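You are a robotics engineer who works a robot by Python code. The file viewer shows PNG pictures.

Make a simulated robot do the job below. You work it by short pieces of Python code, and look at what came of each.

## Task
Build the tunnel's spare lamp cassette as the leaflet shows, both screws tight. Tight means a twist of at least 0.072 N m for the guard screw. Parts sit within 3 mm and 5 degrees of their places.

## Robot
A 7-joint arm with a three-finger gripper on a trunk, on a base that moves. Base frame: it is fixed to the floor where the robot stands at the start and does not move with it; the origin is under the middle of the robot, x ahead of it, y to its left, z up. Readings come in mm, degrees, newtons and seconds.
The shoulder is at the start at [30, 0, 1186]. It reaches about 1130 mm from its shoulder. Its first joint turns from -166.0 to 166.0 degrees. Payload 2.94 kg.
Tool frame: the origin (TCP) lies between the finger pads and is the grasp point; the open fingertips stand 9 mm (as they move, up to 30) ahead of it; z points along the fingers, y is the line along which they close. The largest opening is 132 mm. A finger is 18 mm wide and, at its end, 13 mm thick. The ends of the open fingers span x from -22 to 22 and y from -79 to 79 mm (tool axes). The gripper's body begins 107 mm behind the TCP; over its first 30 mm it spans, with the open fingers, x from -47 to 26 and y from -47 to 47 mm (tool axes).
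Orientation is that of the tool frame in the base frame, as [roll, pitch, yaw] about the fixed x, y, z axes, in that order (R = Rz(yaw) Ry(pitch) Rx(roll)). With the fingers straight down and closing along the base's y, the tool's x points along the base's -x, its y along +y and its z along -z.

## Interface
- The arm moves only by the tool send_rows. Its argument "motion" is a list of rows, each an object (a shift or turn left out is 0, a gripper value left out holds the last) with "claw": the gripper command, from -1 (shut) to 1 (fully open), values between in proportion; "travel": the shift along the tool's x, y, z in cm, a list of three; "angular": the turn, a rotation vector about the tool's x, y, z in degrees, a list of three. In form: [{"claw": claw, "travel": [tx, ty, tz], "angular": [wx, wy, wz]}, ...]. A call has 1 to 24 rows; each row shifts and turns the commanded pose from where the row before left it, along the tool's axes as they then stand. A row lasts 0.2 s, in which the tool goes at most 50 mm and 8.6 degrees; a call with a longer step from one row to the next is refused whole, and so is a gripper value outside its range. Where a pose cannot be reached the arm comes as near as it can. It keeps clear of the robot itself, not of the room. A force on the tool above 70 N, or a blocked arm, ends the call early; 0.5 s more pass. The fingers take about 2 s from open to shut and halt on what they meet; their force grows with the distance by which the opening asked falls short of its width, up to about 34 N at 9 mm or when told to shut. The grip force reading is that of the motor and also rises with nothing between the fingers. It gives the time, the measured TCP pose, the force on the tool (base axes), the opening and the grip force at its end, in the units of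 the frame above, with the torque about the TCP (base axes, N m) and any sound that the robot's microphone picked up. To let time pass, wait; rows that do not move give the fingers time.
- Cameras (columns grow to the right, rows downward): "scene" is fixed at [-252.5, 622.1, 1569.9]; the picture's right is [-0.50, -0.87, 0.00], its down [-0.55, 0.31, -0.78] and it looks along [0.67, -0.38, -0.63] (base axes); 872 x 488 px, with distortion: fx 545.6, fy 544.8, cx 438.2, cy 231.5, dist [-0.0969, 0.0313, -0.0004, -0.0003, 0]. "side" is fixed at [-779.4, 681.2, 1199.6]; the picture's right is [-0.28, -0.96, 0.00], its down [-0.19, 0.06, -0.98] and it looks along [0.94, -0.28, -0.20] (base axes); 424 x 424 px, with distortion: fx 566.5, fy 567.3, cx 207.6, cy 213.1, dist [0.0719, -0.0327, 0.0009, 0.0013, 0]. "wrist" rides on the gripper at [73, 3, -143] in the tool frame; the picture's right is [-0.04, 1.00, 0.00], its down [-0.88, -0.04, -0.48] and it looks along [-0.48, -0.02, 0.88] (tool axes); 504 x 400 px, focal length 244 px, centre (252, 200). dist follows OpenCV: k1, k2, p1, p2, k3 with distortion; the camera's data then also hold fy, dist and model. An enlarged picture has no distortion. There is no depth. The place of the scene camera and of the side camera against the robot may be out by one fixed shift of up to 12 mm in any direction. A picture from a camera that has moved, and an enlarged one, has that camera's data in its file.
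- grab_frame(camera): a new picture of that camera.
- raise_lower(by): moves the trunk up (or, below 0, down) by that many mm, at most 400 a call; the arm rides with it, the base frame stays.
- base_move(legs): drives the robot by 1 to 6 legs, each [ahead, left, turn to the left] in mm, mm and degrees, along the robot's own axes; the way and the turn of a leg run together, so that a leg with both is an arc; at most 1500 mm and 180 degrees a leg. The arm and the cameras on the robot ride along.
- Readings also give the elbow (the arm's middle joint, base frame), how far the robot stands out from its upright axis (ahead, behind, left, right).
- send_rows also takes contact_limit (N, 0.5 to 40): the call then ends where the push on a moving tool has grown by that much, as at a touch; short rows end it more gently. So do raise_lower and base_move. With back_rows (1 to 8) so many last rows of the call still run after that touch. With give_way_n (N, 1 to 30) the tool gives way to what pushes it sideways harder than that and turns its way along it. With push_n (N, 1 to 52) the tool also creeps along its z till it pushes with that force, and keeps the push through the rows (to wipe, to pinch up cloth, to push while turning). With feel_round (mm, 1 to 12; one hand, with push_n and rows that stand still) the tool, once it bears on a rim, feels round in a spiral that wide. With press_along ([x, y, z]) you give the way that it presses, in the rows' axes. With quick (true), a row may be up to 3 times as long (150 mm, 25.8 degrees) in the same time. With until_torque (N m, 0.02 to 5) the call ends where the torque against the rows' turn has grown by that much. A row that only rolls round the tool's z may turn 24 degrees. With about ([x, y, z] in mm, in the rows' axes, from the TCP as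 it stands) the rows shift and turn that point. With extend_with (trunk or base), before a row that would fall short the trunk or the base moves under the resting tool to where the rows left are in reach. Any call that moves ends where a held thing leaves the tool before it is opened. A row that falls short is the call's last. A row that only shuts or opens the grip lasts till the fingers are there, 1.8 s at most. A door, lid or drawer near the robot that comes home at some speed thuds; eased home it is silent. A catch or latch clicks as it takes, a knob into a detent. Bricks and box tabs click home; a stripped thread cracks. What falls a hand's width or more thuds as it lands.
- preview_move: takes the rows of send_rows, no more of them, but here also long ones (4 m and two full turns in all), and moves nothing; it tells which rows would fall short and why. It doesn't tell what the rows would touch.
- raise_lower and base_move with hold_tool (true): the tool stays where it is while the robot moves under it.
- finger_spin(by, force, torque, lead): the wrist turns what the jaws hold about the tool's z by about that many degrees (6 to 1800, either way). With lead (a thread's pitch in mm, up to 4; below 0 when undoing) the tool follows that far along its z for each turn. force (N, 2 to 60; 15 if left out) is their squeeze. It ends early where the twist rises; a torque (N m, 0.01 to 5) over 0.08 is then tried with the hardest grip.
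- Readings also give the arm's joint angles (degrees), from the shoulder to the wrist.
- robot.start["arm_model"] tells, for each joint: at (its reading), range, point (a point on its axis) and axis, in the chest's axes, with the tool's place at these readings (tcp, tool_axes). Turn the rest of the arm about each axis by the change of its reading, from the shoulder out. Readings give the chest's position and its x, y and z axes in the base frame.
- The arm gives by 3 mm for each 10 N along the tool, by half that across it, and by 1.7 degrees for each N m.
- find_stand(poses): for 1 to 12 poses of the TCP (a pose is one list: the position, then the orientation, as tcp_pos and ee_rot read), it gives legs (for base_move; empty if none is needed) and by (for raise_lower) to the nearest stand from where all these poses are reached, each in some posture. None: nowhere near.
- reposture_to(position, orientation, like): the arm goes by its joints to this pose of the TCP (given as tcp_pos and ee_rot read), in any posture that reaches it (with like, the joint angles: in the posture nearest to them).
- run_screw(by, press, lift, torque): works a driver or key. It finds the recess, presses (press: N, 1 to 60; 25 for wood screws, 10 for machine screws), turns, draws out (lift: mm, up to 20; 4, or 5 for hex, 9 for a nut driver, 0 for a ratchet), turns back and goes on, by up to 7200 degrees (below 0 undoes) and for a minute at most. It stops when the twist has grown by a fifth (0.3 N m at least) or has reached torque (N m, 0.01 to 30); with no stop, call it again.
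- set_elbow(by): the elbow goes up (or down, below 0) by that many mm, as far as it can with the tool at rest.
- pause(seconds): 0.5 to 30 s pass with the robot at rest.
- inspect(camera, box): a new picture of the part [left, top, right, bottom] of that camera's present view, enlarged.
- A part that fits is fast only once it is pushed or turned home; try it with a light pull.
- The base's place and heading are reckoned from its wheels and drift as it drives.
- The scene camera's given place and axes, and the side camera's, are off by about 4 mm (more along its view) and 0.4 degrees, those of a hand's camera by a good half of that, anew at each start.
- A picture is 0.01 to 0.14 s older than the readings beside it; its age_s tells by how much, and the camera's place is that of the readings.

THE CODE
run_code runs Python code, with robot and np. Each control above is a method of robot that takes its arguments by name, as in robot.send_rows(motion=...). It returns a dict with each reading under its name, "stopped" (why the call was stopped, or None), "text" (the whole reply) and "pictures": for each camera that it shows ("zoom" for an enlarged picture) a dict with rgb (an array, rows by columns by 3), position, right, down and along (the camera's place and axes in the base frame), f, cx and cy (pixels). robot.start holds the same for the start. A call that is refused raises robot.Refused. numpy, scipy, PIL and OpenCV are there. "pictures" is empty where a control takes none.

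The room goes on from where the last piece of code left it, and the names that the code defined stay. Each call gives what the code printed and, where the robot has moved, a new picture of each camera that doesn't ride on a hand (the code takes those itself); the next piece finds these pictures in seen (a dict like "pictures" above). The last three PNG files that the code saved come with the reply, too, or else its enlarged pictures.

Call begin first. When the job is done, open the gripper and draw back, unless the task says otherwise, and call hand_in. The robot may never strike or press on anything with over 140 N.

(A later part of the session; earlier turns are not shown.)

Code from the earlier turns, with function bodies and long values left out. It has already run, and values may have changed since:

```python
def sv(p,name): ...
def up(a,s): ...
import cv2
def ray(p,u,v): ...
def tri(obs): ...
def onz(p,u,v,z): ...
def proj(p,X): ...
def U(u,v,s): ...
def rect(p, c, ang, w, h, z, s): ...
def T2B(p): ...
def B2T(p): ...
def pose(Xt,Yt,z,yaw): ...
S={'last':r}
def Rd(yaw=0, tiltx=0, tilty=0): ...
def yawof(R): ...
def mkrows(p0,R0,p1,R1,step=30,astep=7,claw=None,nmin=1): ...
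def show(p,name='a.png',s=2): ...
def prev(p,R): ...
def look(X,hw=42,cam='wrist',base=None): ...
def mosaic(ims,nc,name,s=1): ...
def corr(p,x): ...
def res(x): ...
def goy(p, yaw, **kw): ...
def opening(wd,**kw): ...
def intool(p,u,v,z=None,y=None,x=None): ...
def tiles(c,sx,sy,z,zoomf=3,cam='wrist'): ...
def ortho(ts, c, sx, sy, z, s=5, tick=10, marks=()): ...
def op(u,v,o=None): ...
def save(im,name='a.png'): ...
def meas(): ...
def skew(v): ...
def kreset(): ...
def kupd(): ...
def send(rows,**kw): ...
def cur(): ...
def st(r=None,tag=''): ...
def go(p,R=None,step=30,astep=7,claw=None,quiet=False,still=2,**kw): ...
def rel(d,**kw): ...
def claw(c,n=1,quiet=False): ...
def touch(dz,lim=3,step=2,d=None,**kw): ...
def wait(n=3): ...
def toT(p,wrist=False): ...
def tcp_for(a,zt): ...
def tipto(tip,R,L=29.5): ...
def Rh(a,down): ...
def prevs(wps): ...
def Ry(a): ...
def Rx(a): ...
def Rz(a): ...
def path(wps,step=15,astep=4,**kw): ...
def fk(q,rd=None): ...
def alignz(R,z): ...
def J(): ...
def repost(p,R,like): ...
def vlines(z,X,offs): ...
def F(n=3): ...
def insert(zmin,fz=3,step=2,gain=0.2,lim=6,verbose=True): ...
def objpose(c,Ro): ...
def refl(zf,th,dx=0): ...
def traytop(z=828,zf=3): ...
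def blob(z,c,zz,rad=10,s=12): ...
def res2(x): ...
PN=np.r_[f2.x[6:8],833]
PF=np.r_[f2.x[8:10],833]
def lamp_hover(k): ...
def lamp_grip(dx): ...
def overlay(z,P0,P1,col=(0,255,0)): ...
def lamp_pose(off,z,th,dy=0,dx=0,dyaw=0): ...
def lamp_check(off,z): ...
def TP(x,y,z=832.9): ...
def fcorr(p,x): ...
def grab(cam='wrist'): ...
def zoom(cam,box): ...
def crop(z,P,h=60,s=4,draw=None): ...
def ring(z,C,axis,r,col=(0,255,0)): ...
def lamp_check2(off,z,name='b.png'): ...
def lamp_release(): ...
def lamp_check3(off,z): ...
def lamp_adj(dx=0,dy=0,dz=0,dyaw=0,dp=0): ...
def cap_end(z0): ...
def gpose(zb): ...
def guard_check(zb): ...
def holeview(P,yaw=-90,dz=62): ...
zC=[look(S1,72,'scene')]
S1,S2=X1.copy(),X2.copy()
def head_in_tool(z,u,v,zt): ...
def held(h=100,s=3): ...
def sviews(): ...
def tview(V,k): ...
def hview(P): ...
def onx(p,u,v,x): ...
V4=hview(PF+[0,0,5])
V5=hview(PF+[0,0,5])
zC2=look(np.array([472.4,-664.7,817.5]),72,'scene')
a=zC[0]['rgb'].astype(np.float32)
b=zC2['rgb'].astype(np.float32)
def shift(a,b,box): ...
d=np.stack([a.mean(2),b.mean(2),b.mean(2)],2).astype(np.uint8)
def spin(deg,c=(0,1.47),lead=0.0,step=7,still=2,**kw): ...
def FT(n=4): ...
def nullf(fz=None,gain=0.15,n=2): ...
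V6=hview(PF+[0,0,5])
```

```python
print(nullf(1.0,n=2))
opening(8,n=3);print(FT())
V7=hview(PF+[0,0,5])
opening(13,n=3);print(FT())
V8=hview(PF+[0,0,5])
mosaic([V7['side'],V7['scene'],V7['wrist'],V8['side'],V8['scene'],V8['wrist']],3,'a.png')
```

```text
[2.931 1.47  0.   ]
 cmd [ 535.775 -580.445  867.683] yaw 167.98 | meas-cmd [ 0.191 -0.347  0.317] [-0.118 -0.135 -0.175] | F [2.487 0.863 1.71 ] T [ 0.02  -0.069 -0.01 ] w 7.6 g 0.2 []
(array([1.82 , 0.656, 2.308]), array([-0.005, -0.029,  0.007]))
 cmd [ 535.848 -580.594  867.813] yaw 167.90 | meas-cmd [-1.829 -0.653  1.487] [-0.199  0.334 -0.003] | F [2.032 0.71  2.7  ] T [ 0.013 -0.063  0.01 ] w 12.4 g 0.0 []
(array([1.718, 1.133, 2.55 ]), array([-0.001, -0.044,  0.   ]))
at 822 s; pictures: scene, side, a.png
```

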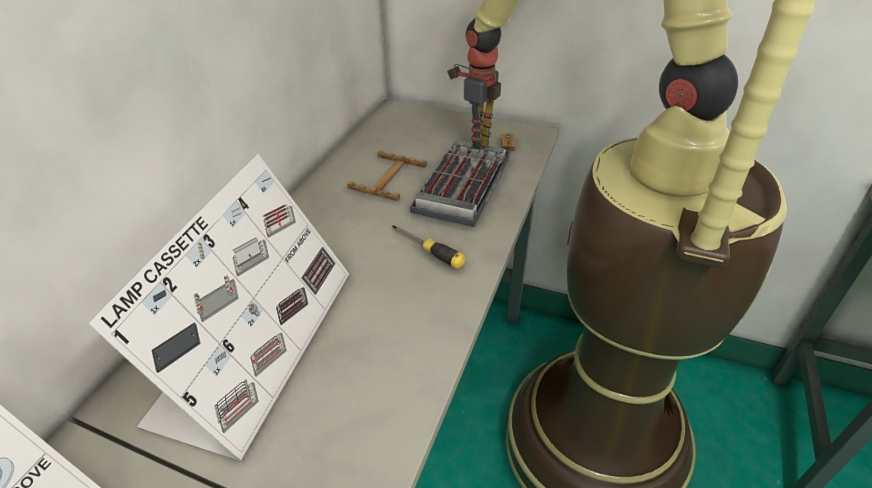

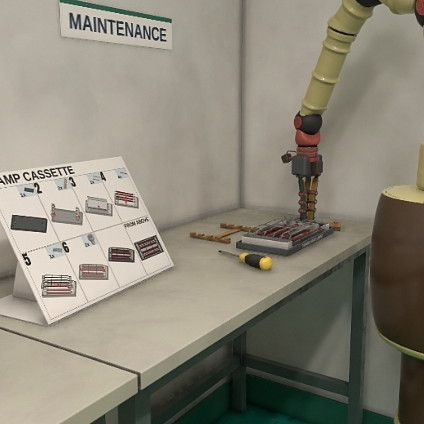

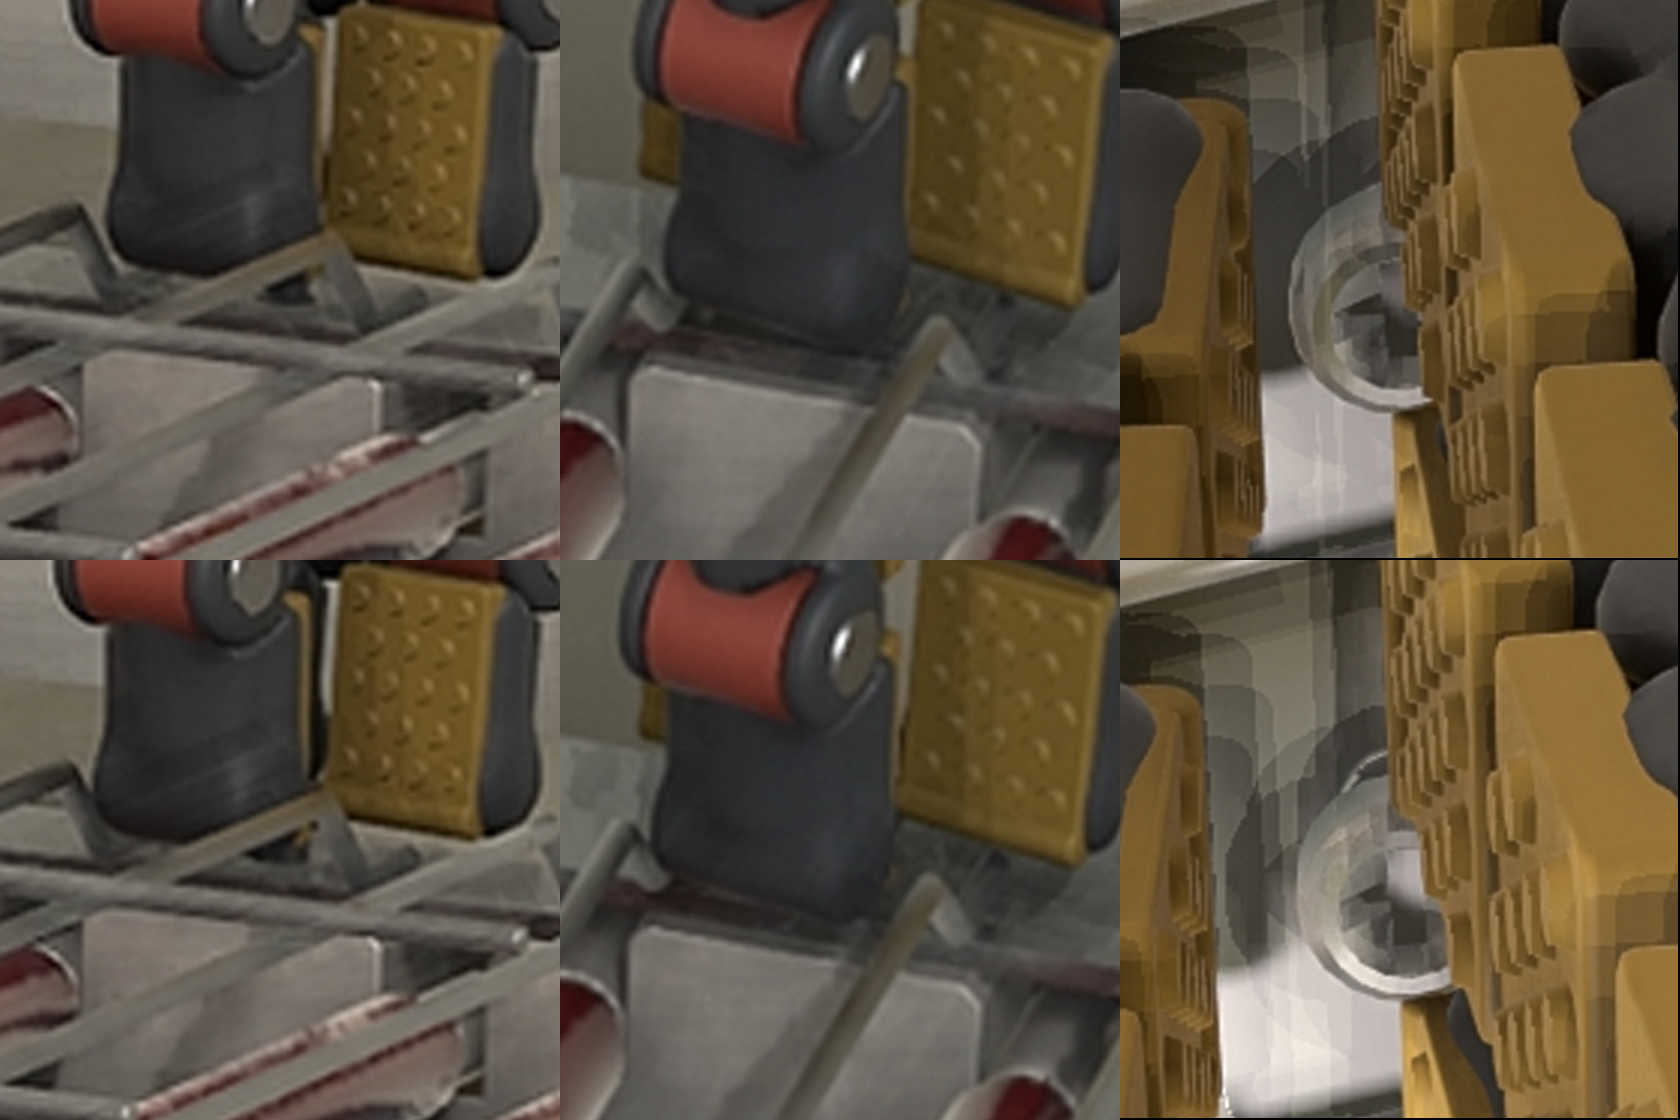

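```python
zref=look(PF+[0,0,-10],35,'side')
for i in range(7):
    rel([0.1 if i<2 else 0,0,0.5],quiet=True,still=1);f=F(4);print(cur()[0],f,S['last']['gripper_width'])
    if f[2]<-2.0: break
V9=hview(PF+[0,0,5])
mosaic([V9['side'],V9['scene'],V9['wrist']],3,'a.png')
```

```text
[ 534.912 -580.955  869.022] [ 2.305  0.99  -0.32 ] 12.4
[ 534.823 -580.96   869.494] [-0.726  0.753 -0.65 ] 12.4
[ 534.684 -580.942  869.861] [-1.839  1.308 -0.7  ] 12.4
[ 534.623 -580.951  870.249] [-2.439  1.916 -2.55 ] 12.4
at 828 s; pictures: scene, side, a.png
```

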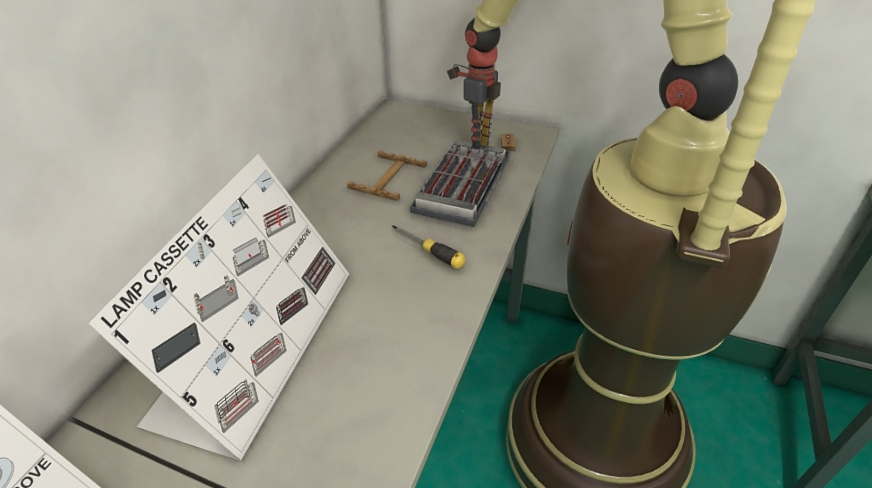

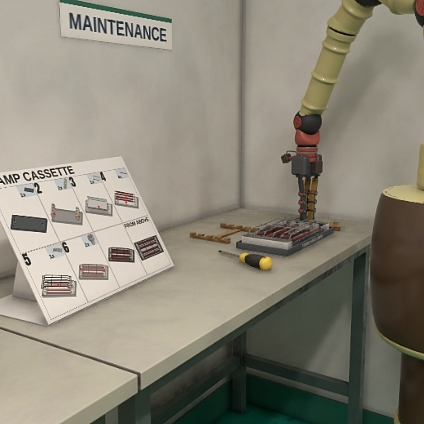

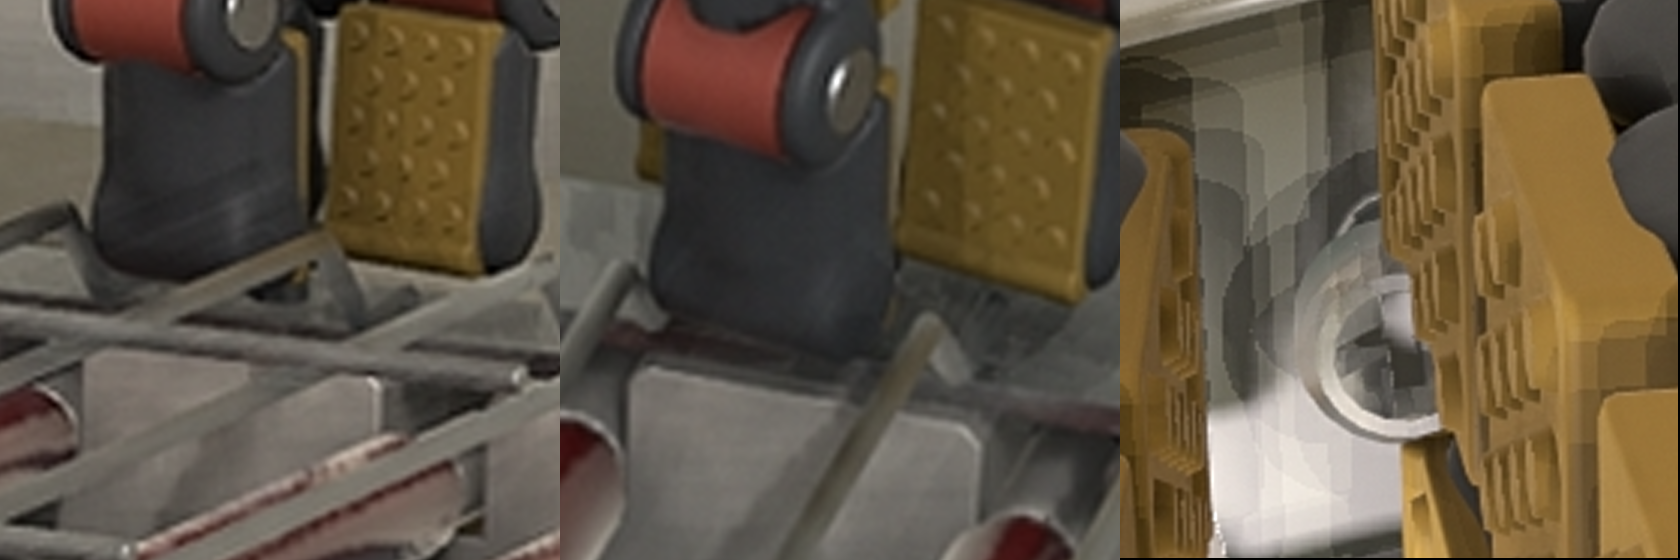

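```python
def relt(d,still=1,**kw): return send([{'travel':[float(x)/10 for x in d]}]+[{}]*still,**kw)
def trayshift():
    z=look(np.array([472.4,-664.7,817.5]),72,'scene');b=z['rgb'].astype(np.float32);a=zC[0]['rgb'].astype(np.float32)
    return shift(a,b,(340,400,420,486))/2.23,shift(a,b,(150,380,300,480))/2.23
def ftool(n=3):
    f=F(n);return cur()[1].T@f
relt([0,0,1.6]);print(ftool())
for i in range(4):
    f=ftool(2)
    relt([np.clip(f[0]*0.12,-.4,.4),0.9,np.clip((f[2]+4)*0.25,-0.6,0.6)]);print(cur()[0],ftool(),trayshift())
V10=hview(PF+[0,0,5])
mosaic([V10['side'],V10['scene'],V10['wrist']],3,'a.png')
```

```text
[-3.895 -1.33  -1.716]
[ 534.019 -581.69   868.472] [-2.422 -1.872 -1.922] (array([0.632, 0.094]), array([-0.013,  0.022]))
[ 533.587 -582.488  868.114] [-3.001 -0.982 -3.457] (array([0.619, 0.148]), array([0.022, 0.054]))
[ 533.051 -583.294  868.003] [-1.298 -1.581 -2.007] (array([0.605, 0.112]), array([ 0.063, -0.   ]))
[ 533.034 -584.266  867.447] [-0.028 -0.748 -4.172] (array([0.601, 0.112]), array([ 0.063, -0.045]))
at 836 s; pictures: scene, side, a.png
```

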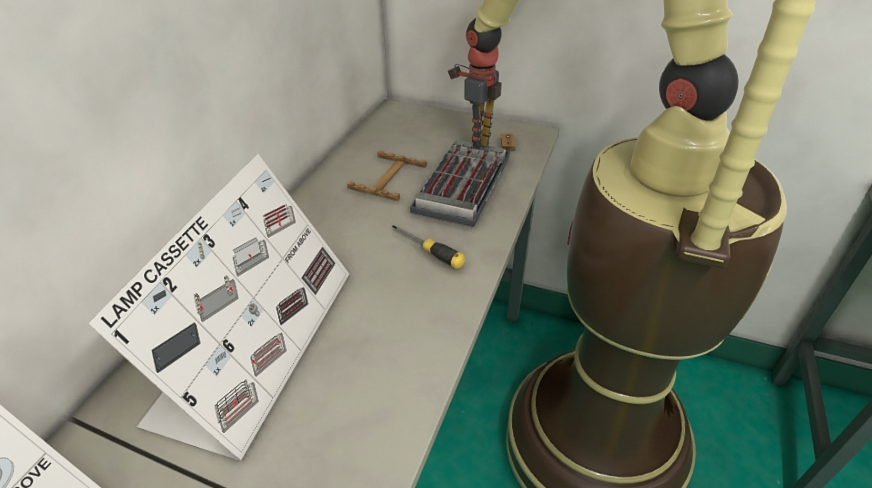

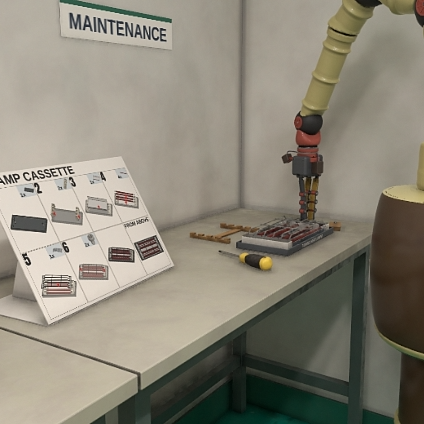

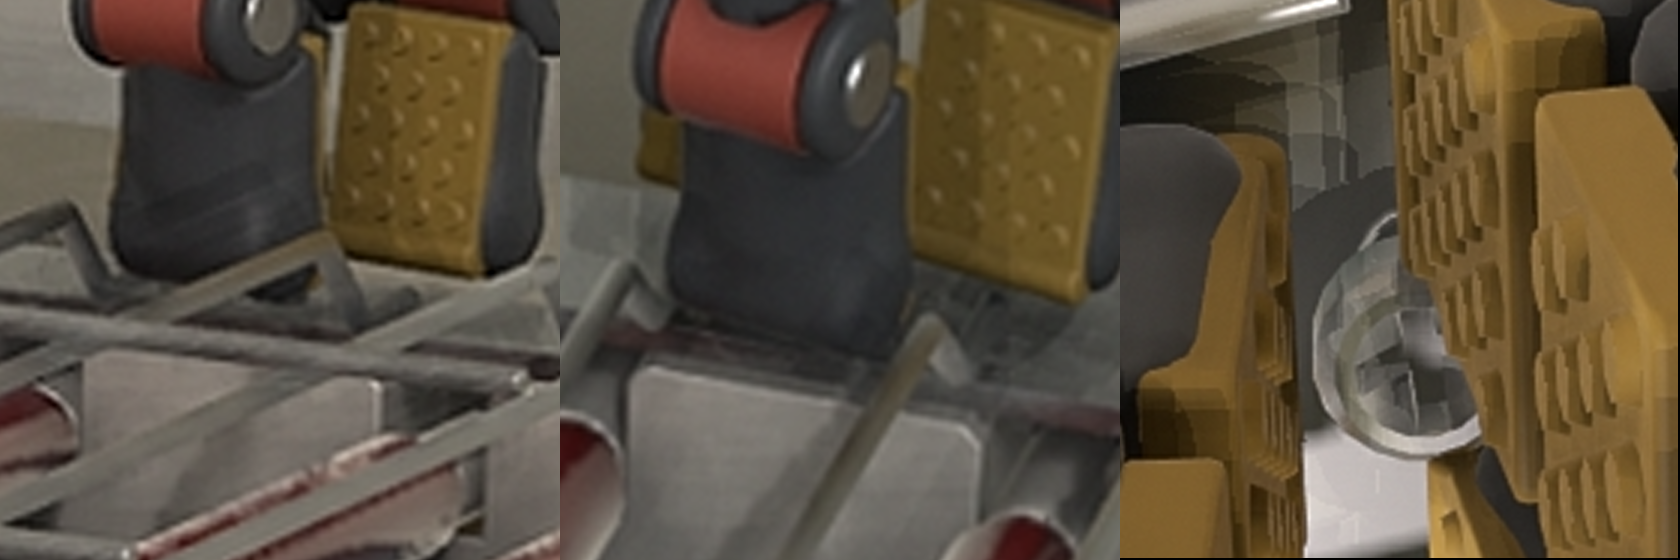

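```python
w=13
for i in range(3):
    w+=6;f=ftool(2)
    send([{'claw':w/66-1,'travel':[float(np.clip(f[0]*0.012,-.04,.04)),0.0,-0.08]},{'travel':[0,0.15,0]},{'travel':[0,0.15,0]},{},{}])
    f=ftool();print(w,cur()[0],f,S['last']['gripper_width'],trayshift())
    if np.linalg.norm(f)>6 or np.linalg.norm(f)<0.5: break
V10=hview(PF+[0,0,5])
mosaic([V10['side'],V10['scene'],V10['wrist']],3,'a.png')
```

```text
19 [ 532.511 -587.166  868.28 ] [ 3.019 -2.961  1.614] 19.2 (array([0.623, 0.108]), array([ 0.085, -0.045]))
25 [ 532.343 -590.406  868.528] [-0.02   0.058 -0.1  ] 25.2 (array([0.632, 0.126]), array([-0.   , -0.022]))
at 843 s; pictures: scene, side, a.png
```

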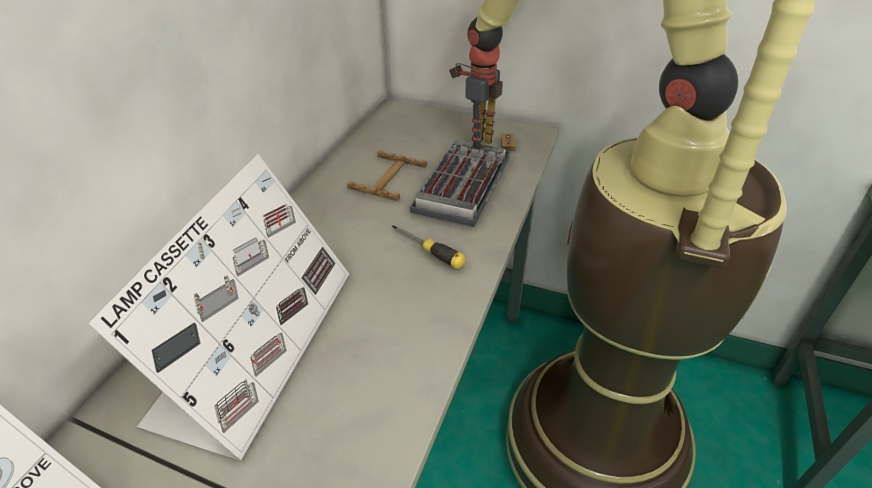

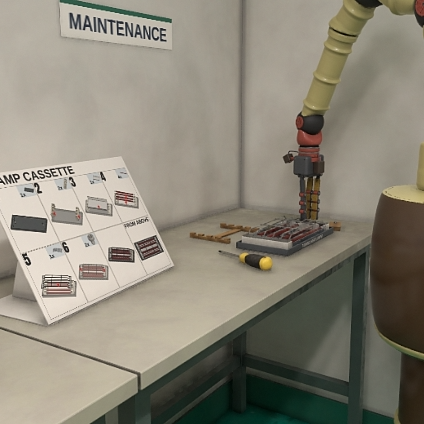

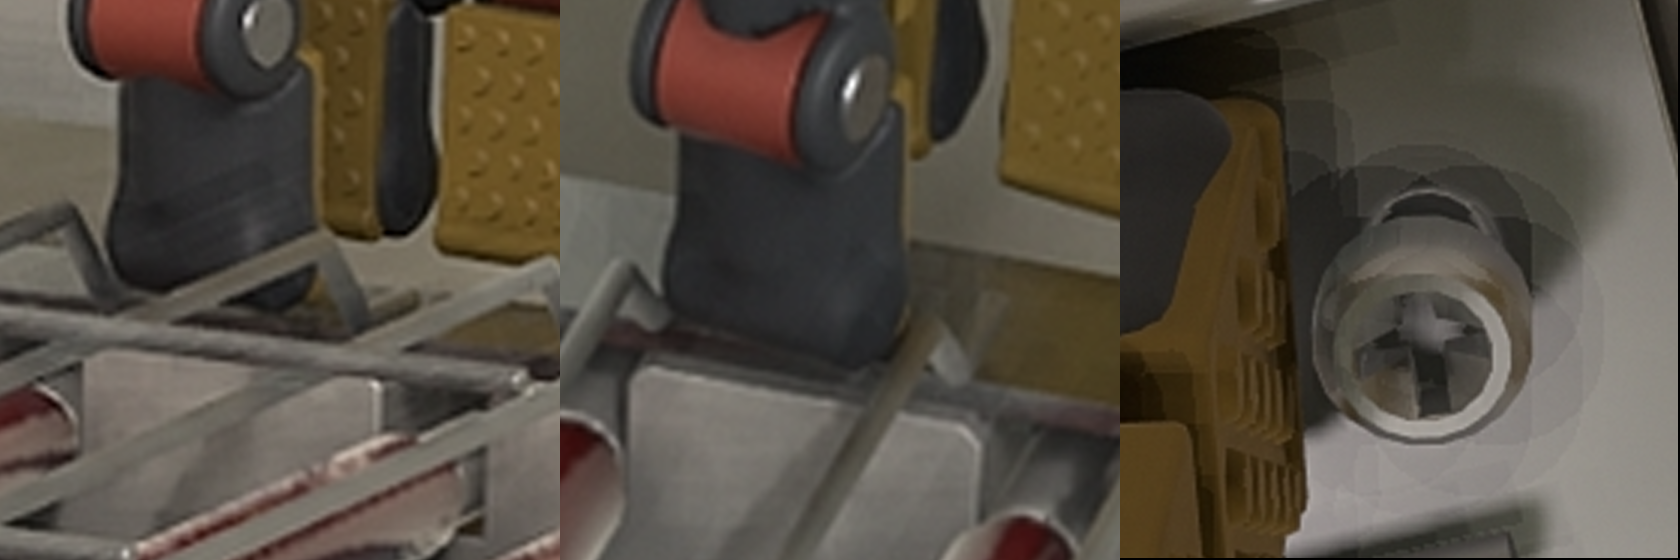

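```python
rel([0,0,30],step=6,quiet=True)
V11=hview(PF+[0,0,5])
go(cur()[0]+[0,0,5],Rd(-140),quiet=True)
go(cur()[0],Rd(-90),quiet=True)
zF,imF=holeview(PF)
zN,imN=holeview(PN)
mosaic([V11['side'],V11['scene'],imF,imN],2,'a.png')
```

```text
at 853 s; pictures: scene, side, a.png
```

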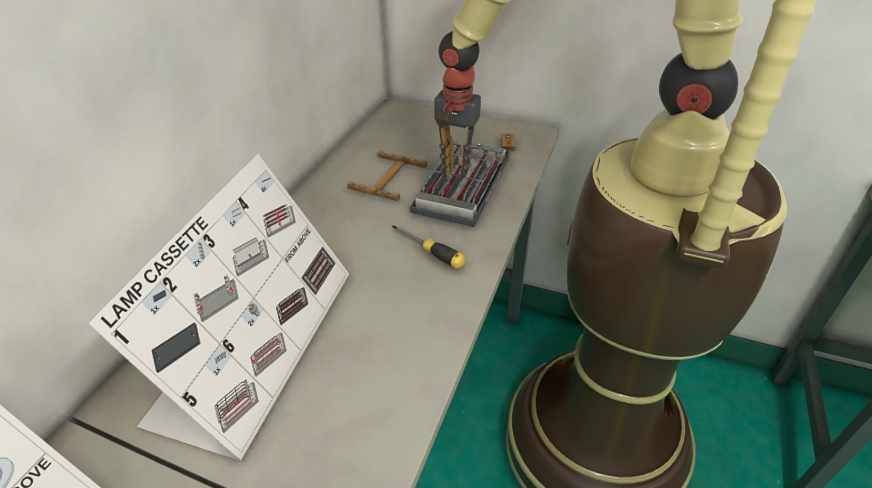

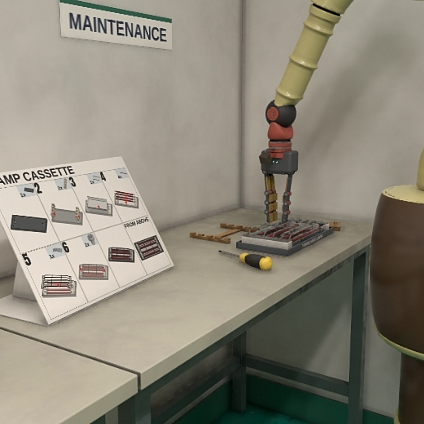

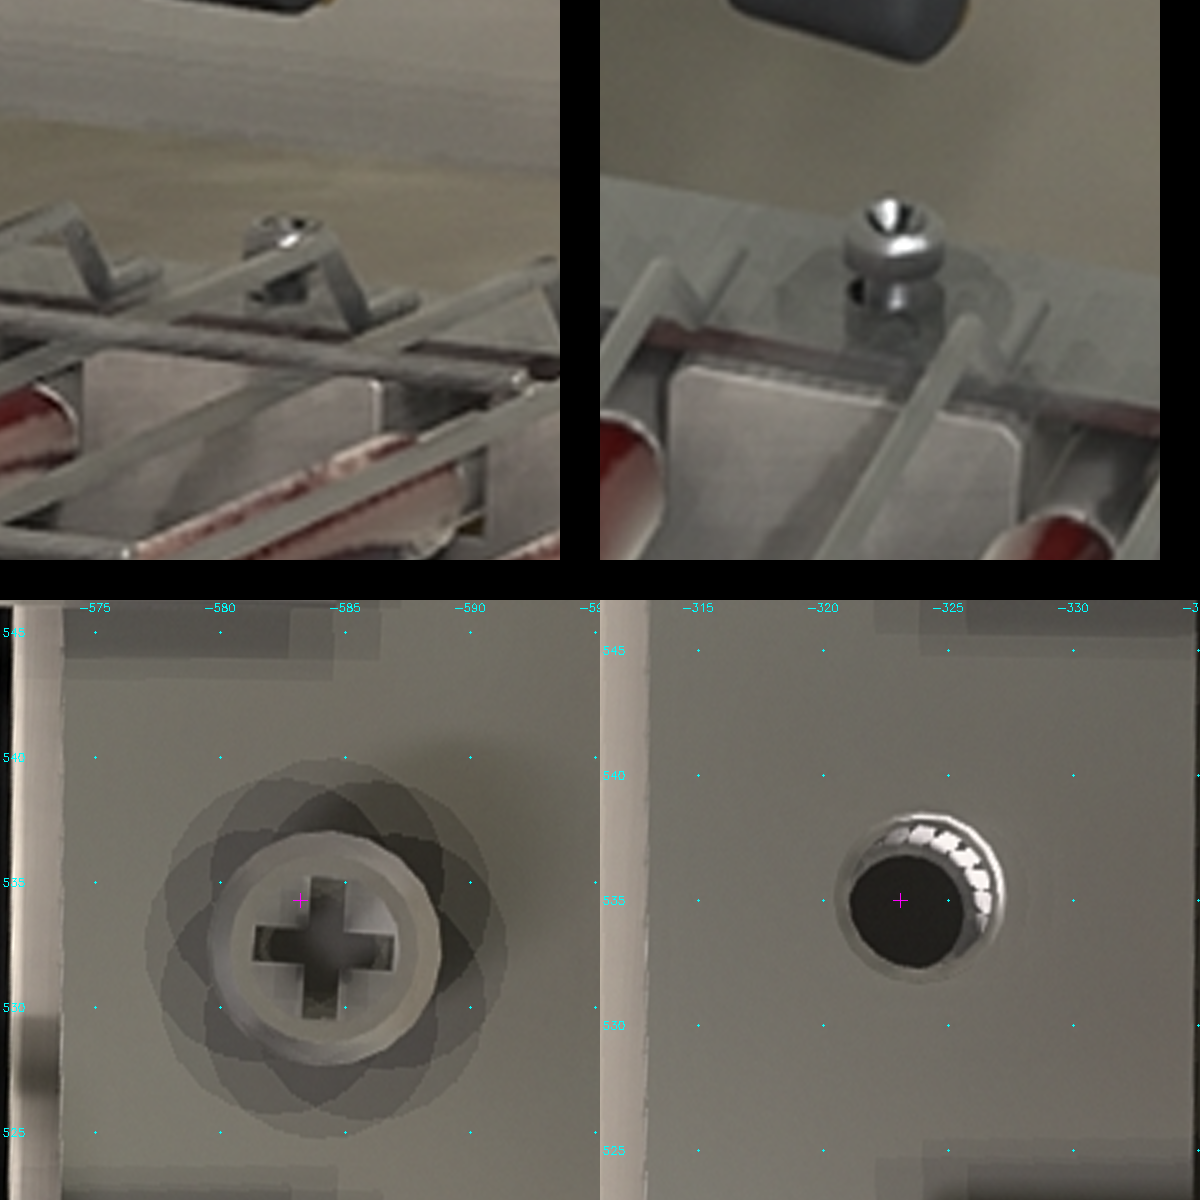

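```python
opening(12.5,quiet=True)
go([520,-520,915],Rd(-40),step=40,quiet=True)
R=Rd(18)
go(np.r_[(S2-R@np.array([0,1.5,0]))[:2],890],R,step=40,quiet=True)
go(np.r_[(S2-R@np.array([0,1.5,0]))[:2],817.5+27.3+2.5],R,step=10);print(J())
z=look(S2)
c=crop(z,S2,125,3);c['rgb']=c['rgb'].copy();ring(c,S2,[0,0,1],3.5)
show(c,'a.png',1)
print(z['R'].T@(S2-z['tcp']))
```

```text
cmd [ 483.852 -698.616  847.442] yaw 18.00 | meas-cmd [0.414 1.294 0.358] [ 0.108 -0.119 -0.004] | F [ 0.306 -0.009 -0.2  ] T [-0.018  0.041 -0.02 ] w 12.2 g 0.0 []
[ 41.5  22.9  39.3  88.8   0.4  28.8 -60.1]
[ 0.782  0.671 30.518]
at 861 s; pictures: scene, side, a.png
```

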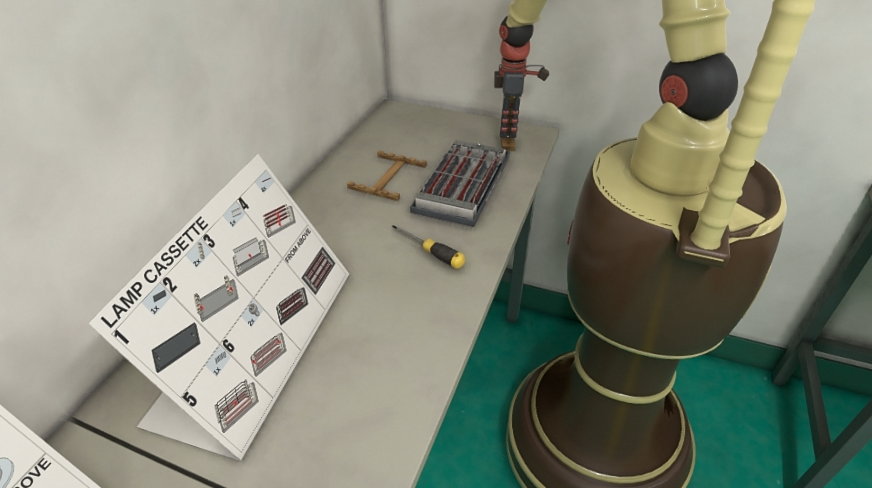

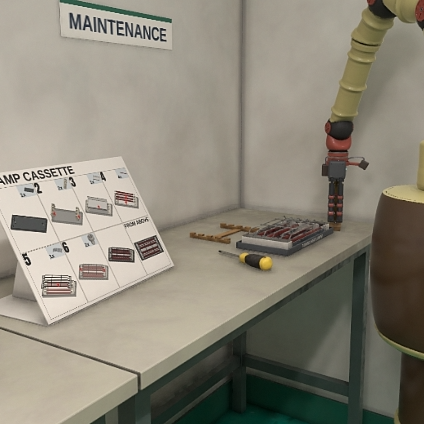

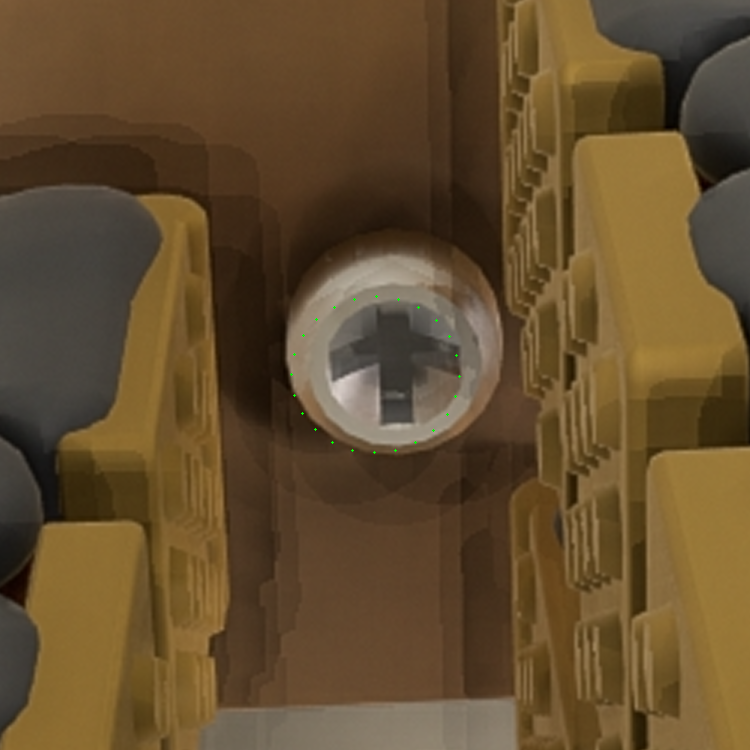

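```python
h=intool(c,394.5,364,z=30.2);print(h)
relt([h[0]+0.1,h[1]-1.5,0],still=2)
touch(10,lim=2.2,step=1.2)
relt([0,0,0.9],still=2);f=F(3);print(f)
if f[2]<1.0: relt([0,0,0.5],still=2);print(F(3))
z1,c1=held()
opening(4.2,n=4)
z2,c2=held()
mosaic([c1,c2],2,'a.png')
```

```text
[ 1.364  1.502 30.2  ]
 cmd [ 482.523 -698.893  842.3  ] yaw 18.00 | meas-cmd [-0.901 -0.648  0.   ] [ 0.076 -0.095 -0.004] | F [-0.099  1.127  0.   ] T [ 0.014  0.001 -0.03 ] w 12.2 g 0.1 ["stopped in row 7: the force on the tool changed by as much as was asked; the commanded pose now lies on the row's line, as far along as the tool got"]
[-0.152  0.114  1.82 ]
 cmd [ 482.208 -699.325  841.136] yaw 18.00 | meas-cmd [-0.55  -0.64  -0.636] [ 0.038 -0.006  0.002] | F [-0.02   0.147  2.56 ] T [-0.021 -0.009 -0.02 ] w 5.6 g 6.4 []
at 866 s; pictures: scene, side, a.png
```

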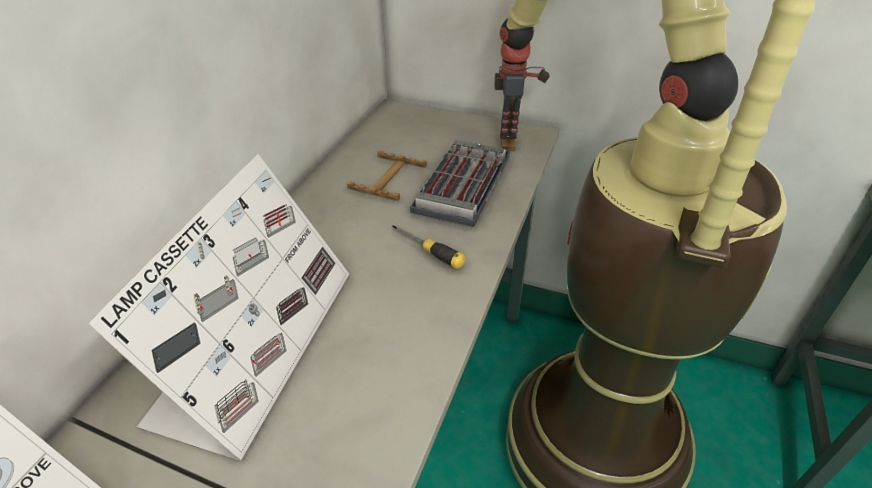

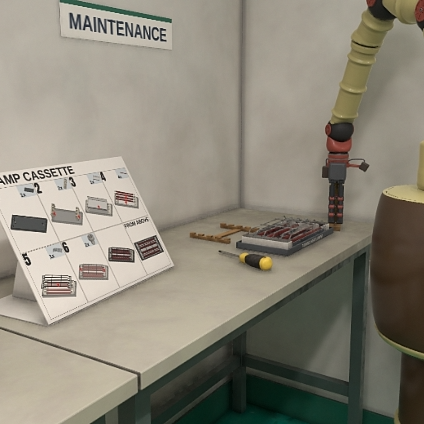

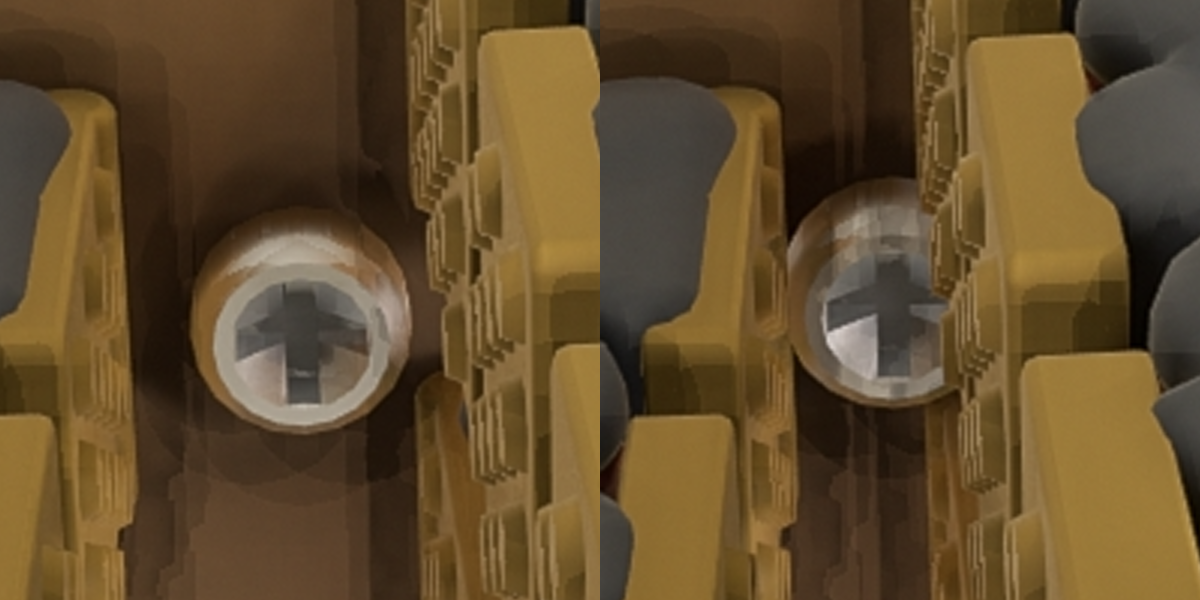

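```python
rel([0,0,5],step=1,quiet=True);rel([0,0,15],step=2,quiet=True);rel([0,0,28],step=5)
V1=sviews()
ok=S['last']['gripper_width']>5 and S['last']['grasp_force']>3
mosaic([V1['side'],V1['scene'],V1['wrist']],3,'a.png')
```

```text
cmd [ 482.222 -699.426  889.316] yaw 18.00 | meas-cmd [0.069 1.149 1.484] [ 0.027 -0.007  0.001] | F [-0.269  0.239  0.07 ] T [-0.004  0.042 -0.02 ] w 5.6 g 5.9 []
at 872 s; pictures: scene, side, a.png
```

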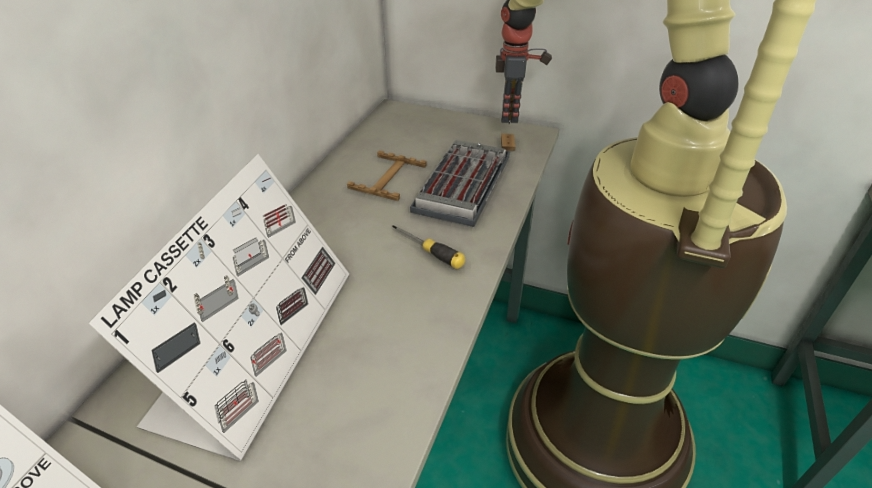

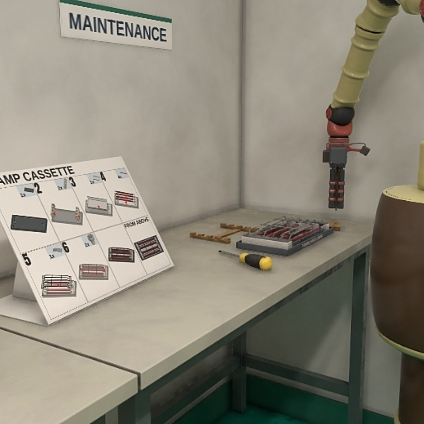

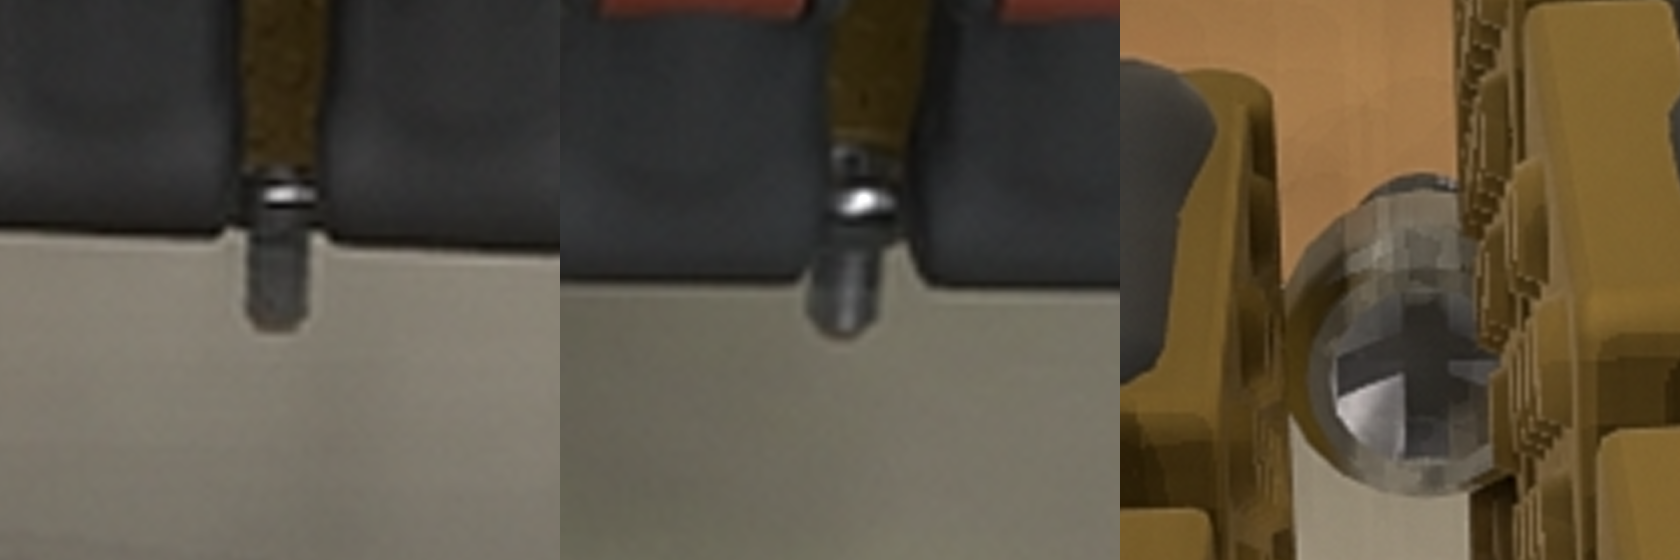

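```python
PN2=np.array([534.8,-323.5,833])
R=Rd(25)
go(np.r_[(PN2-R@np.array([0,1.5,0]))[:2],892],R,step=18,astep=3,quiet=True)
rel([0,0,-14],step=4);print(J())
V3=hview(PN2+[0,0,5])
w=V3['wrist'];w['rgb']=w['rgb'].copy();ring(w,PN2+[0,0,3],[0,0,1],3.35)
mosaic([V3['side'],V3['scene'],w],3,'a.png')
```

```text
cmd [ 536.194 -324.264  877.385] yaw 24.90 | meas-cmd [-0.139 -0.351  0.015] [ 0.052 -0.061 -0.105] | F [ 0.003 -0.198 -0.41 ] T [0.005 0.022 0.01 ] w 5.6 g 6.1 []
[ -1.7  10.5  42.7 102.3   0.4  24.1 -23.8]
at 879 s; pictures: scene, side, a.png
```

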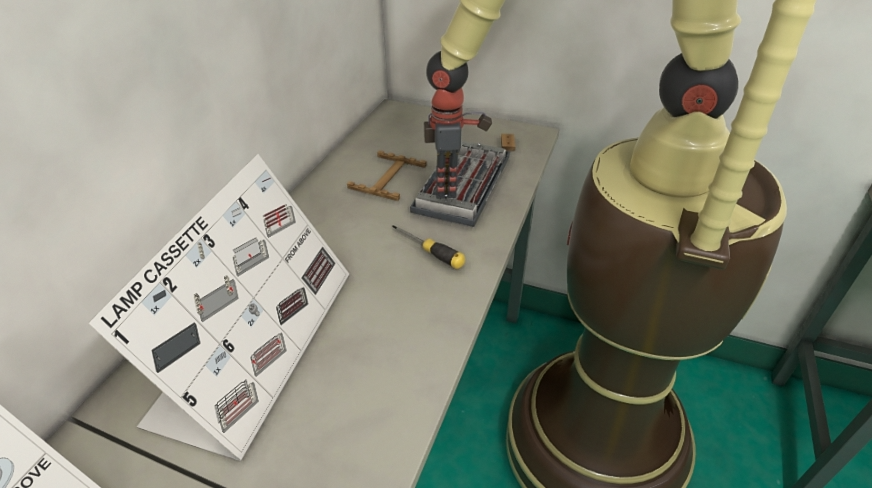

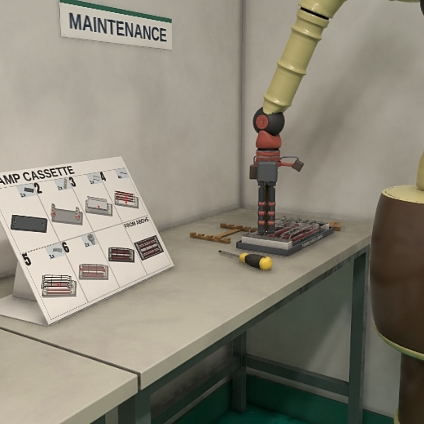

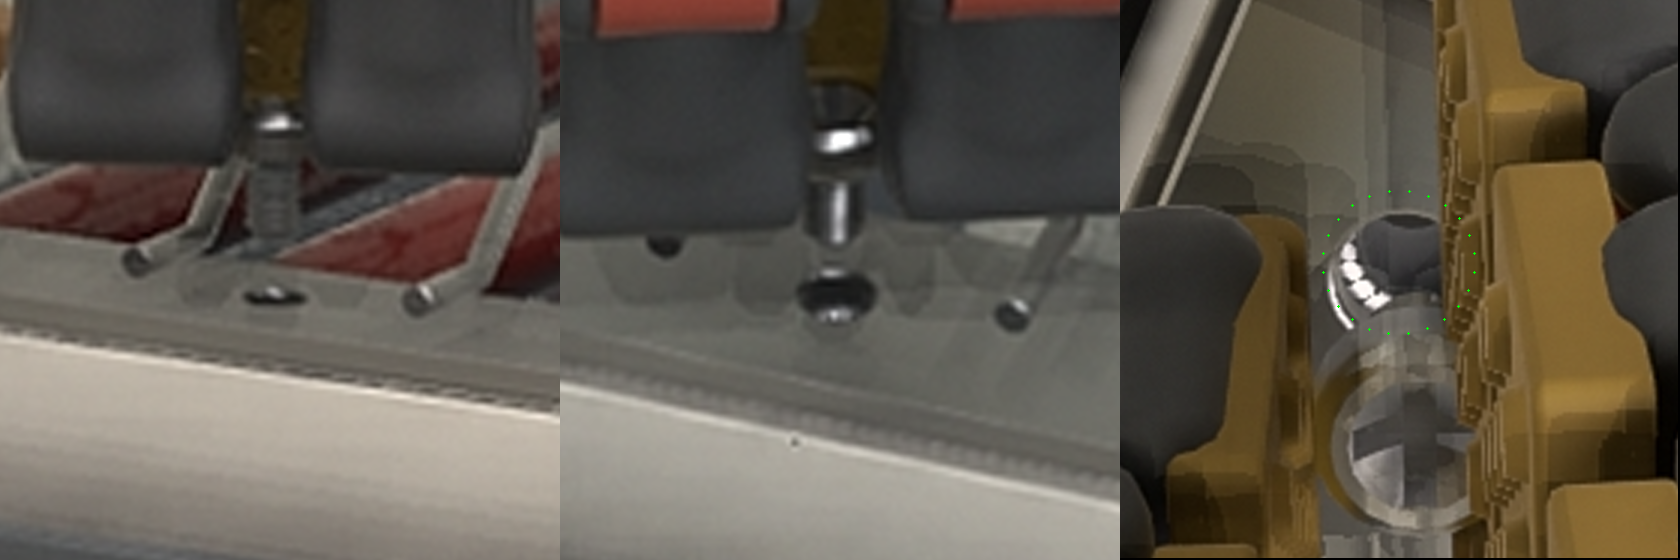

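```python
w=V3['wrist'];zt=(w['R'].T@(np.r_[PN2[:2],836]-w['tcp']))[2]
hg=intool(w,283,277,z=zt);hh=intool(w,288,452,z=23.3);print(zt,hg,hh)
dpost=cur()[1].T@np.array([-0.4,0.35,0])
d=hg+dpost-hh;print(d)
relt([d[0],d[1],2],still=0);relt([0,0,2.3],still=3)
V4=hview(PN2+[0,0,5])
mosaic([V4['side'],V4['scene'],V4['wrist']],3,'a.png');st()
```

```text
41.800860544267614 [ 0.122  1.324 41.801] [-0.342  1.253 23.3  ]
[ 0.679  0.557 18.501]
 cmd [ 534.74  -324.003  873.467] yaw 24.92 | meas-cmd [-0.052  0.405  0.133] [ 0.168 -0.14  -0.117] | F [-0.123  0.025 -0.08 ] T [0.033 0.024 0.   ] w 5.6 g 6.0 []
at 880 s; pictures: scene, side, a.png
```

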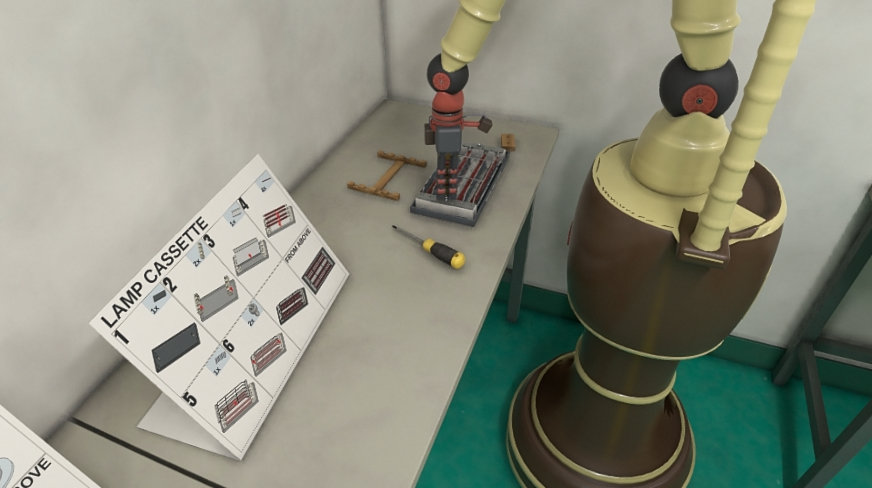

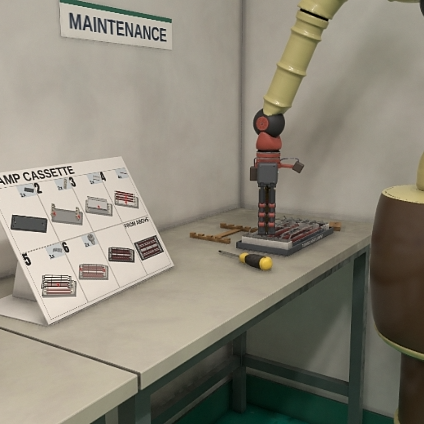

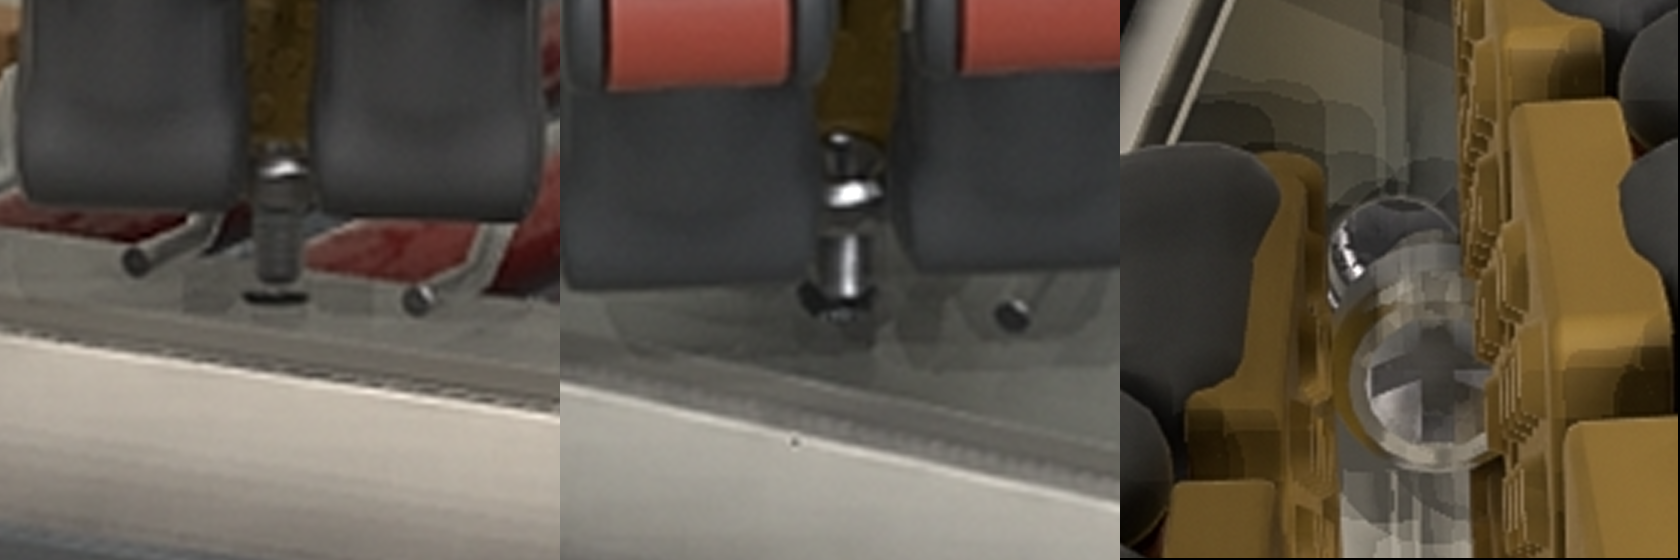

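```python
w=V4['wrist'];zt=(w['R'].T@(np.r_[PN2[:2],836]-w['tcp']))[2]
hg=intool(w,277,262,z=zt);hh=intool(w,310,390,z=23.3);print(zt,hg,hh,hg+dpost-hh)
relt([0,-0.45,0],still=1)
for i in range(10):
    relt([0,0,0.7],still=0);f=ftool(3);print(cur()[0],f,S['last']['gripper_width'])
    if np.linalg.norm(f[:2])>0.7: relt([f[0]*0.15,f[1]*0.15,0],still=0)
    if f[2]<-1.3 or cur()[0][2]<866.5: break
V5=hview(PN2+[0,0,5])
mosaic([V5['side'],V5['scene'],V5['wrist']],3,'a.png');st()
```

```text
37.58030262893249 [ 0.224 -0.026 37.58 ] [ 0.195  1.203 23.3  ] [ 0.245 -0.743 14.28 ]
[ 534.861 -324.223  872.864] [0.079 0.074 0.04 ] 5.6
[ 534.798 -324.245  872.103] [-0.106  0.172  0.31 ] 5.6
[ 534.981 -324.419  871.351] [-0.054 -0.14   0.36 ] 5.6
[ 535.101 -324.426  870.663] [0.396 0.278 0.109] 5.6
[ 535.068 -324.27   870.121] [ 0.213 -0.321 -0.091] 5.6
[ 535.186 -324.405  869.553] [-0.068  0.043  0.19 ] 5.6
[ 535.276 -324.509  869.11 ] [-0.225  0.648  0.211] 5.6
[ 535.229 -324.608  868.319] [0.859 1.046 1.107] 5.6
[ 535.053 -324.656  867.674] [ 1.488 -0.845 -1.534] 5.6
 cmd [ 534.917 -324.871  867.712] yaw 24.83 | meas-cmd [ 0.1   -0.047  0.288] [-0.08  -0.08  -0.027] | F [-1.221 -1.455  1.6  ] T [-0.031  0.026  0.02 ] w 5.6 g 6.6 []
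at 891 s; pictures: scene, side, a.png
```

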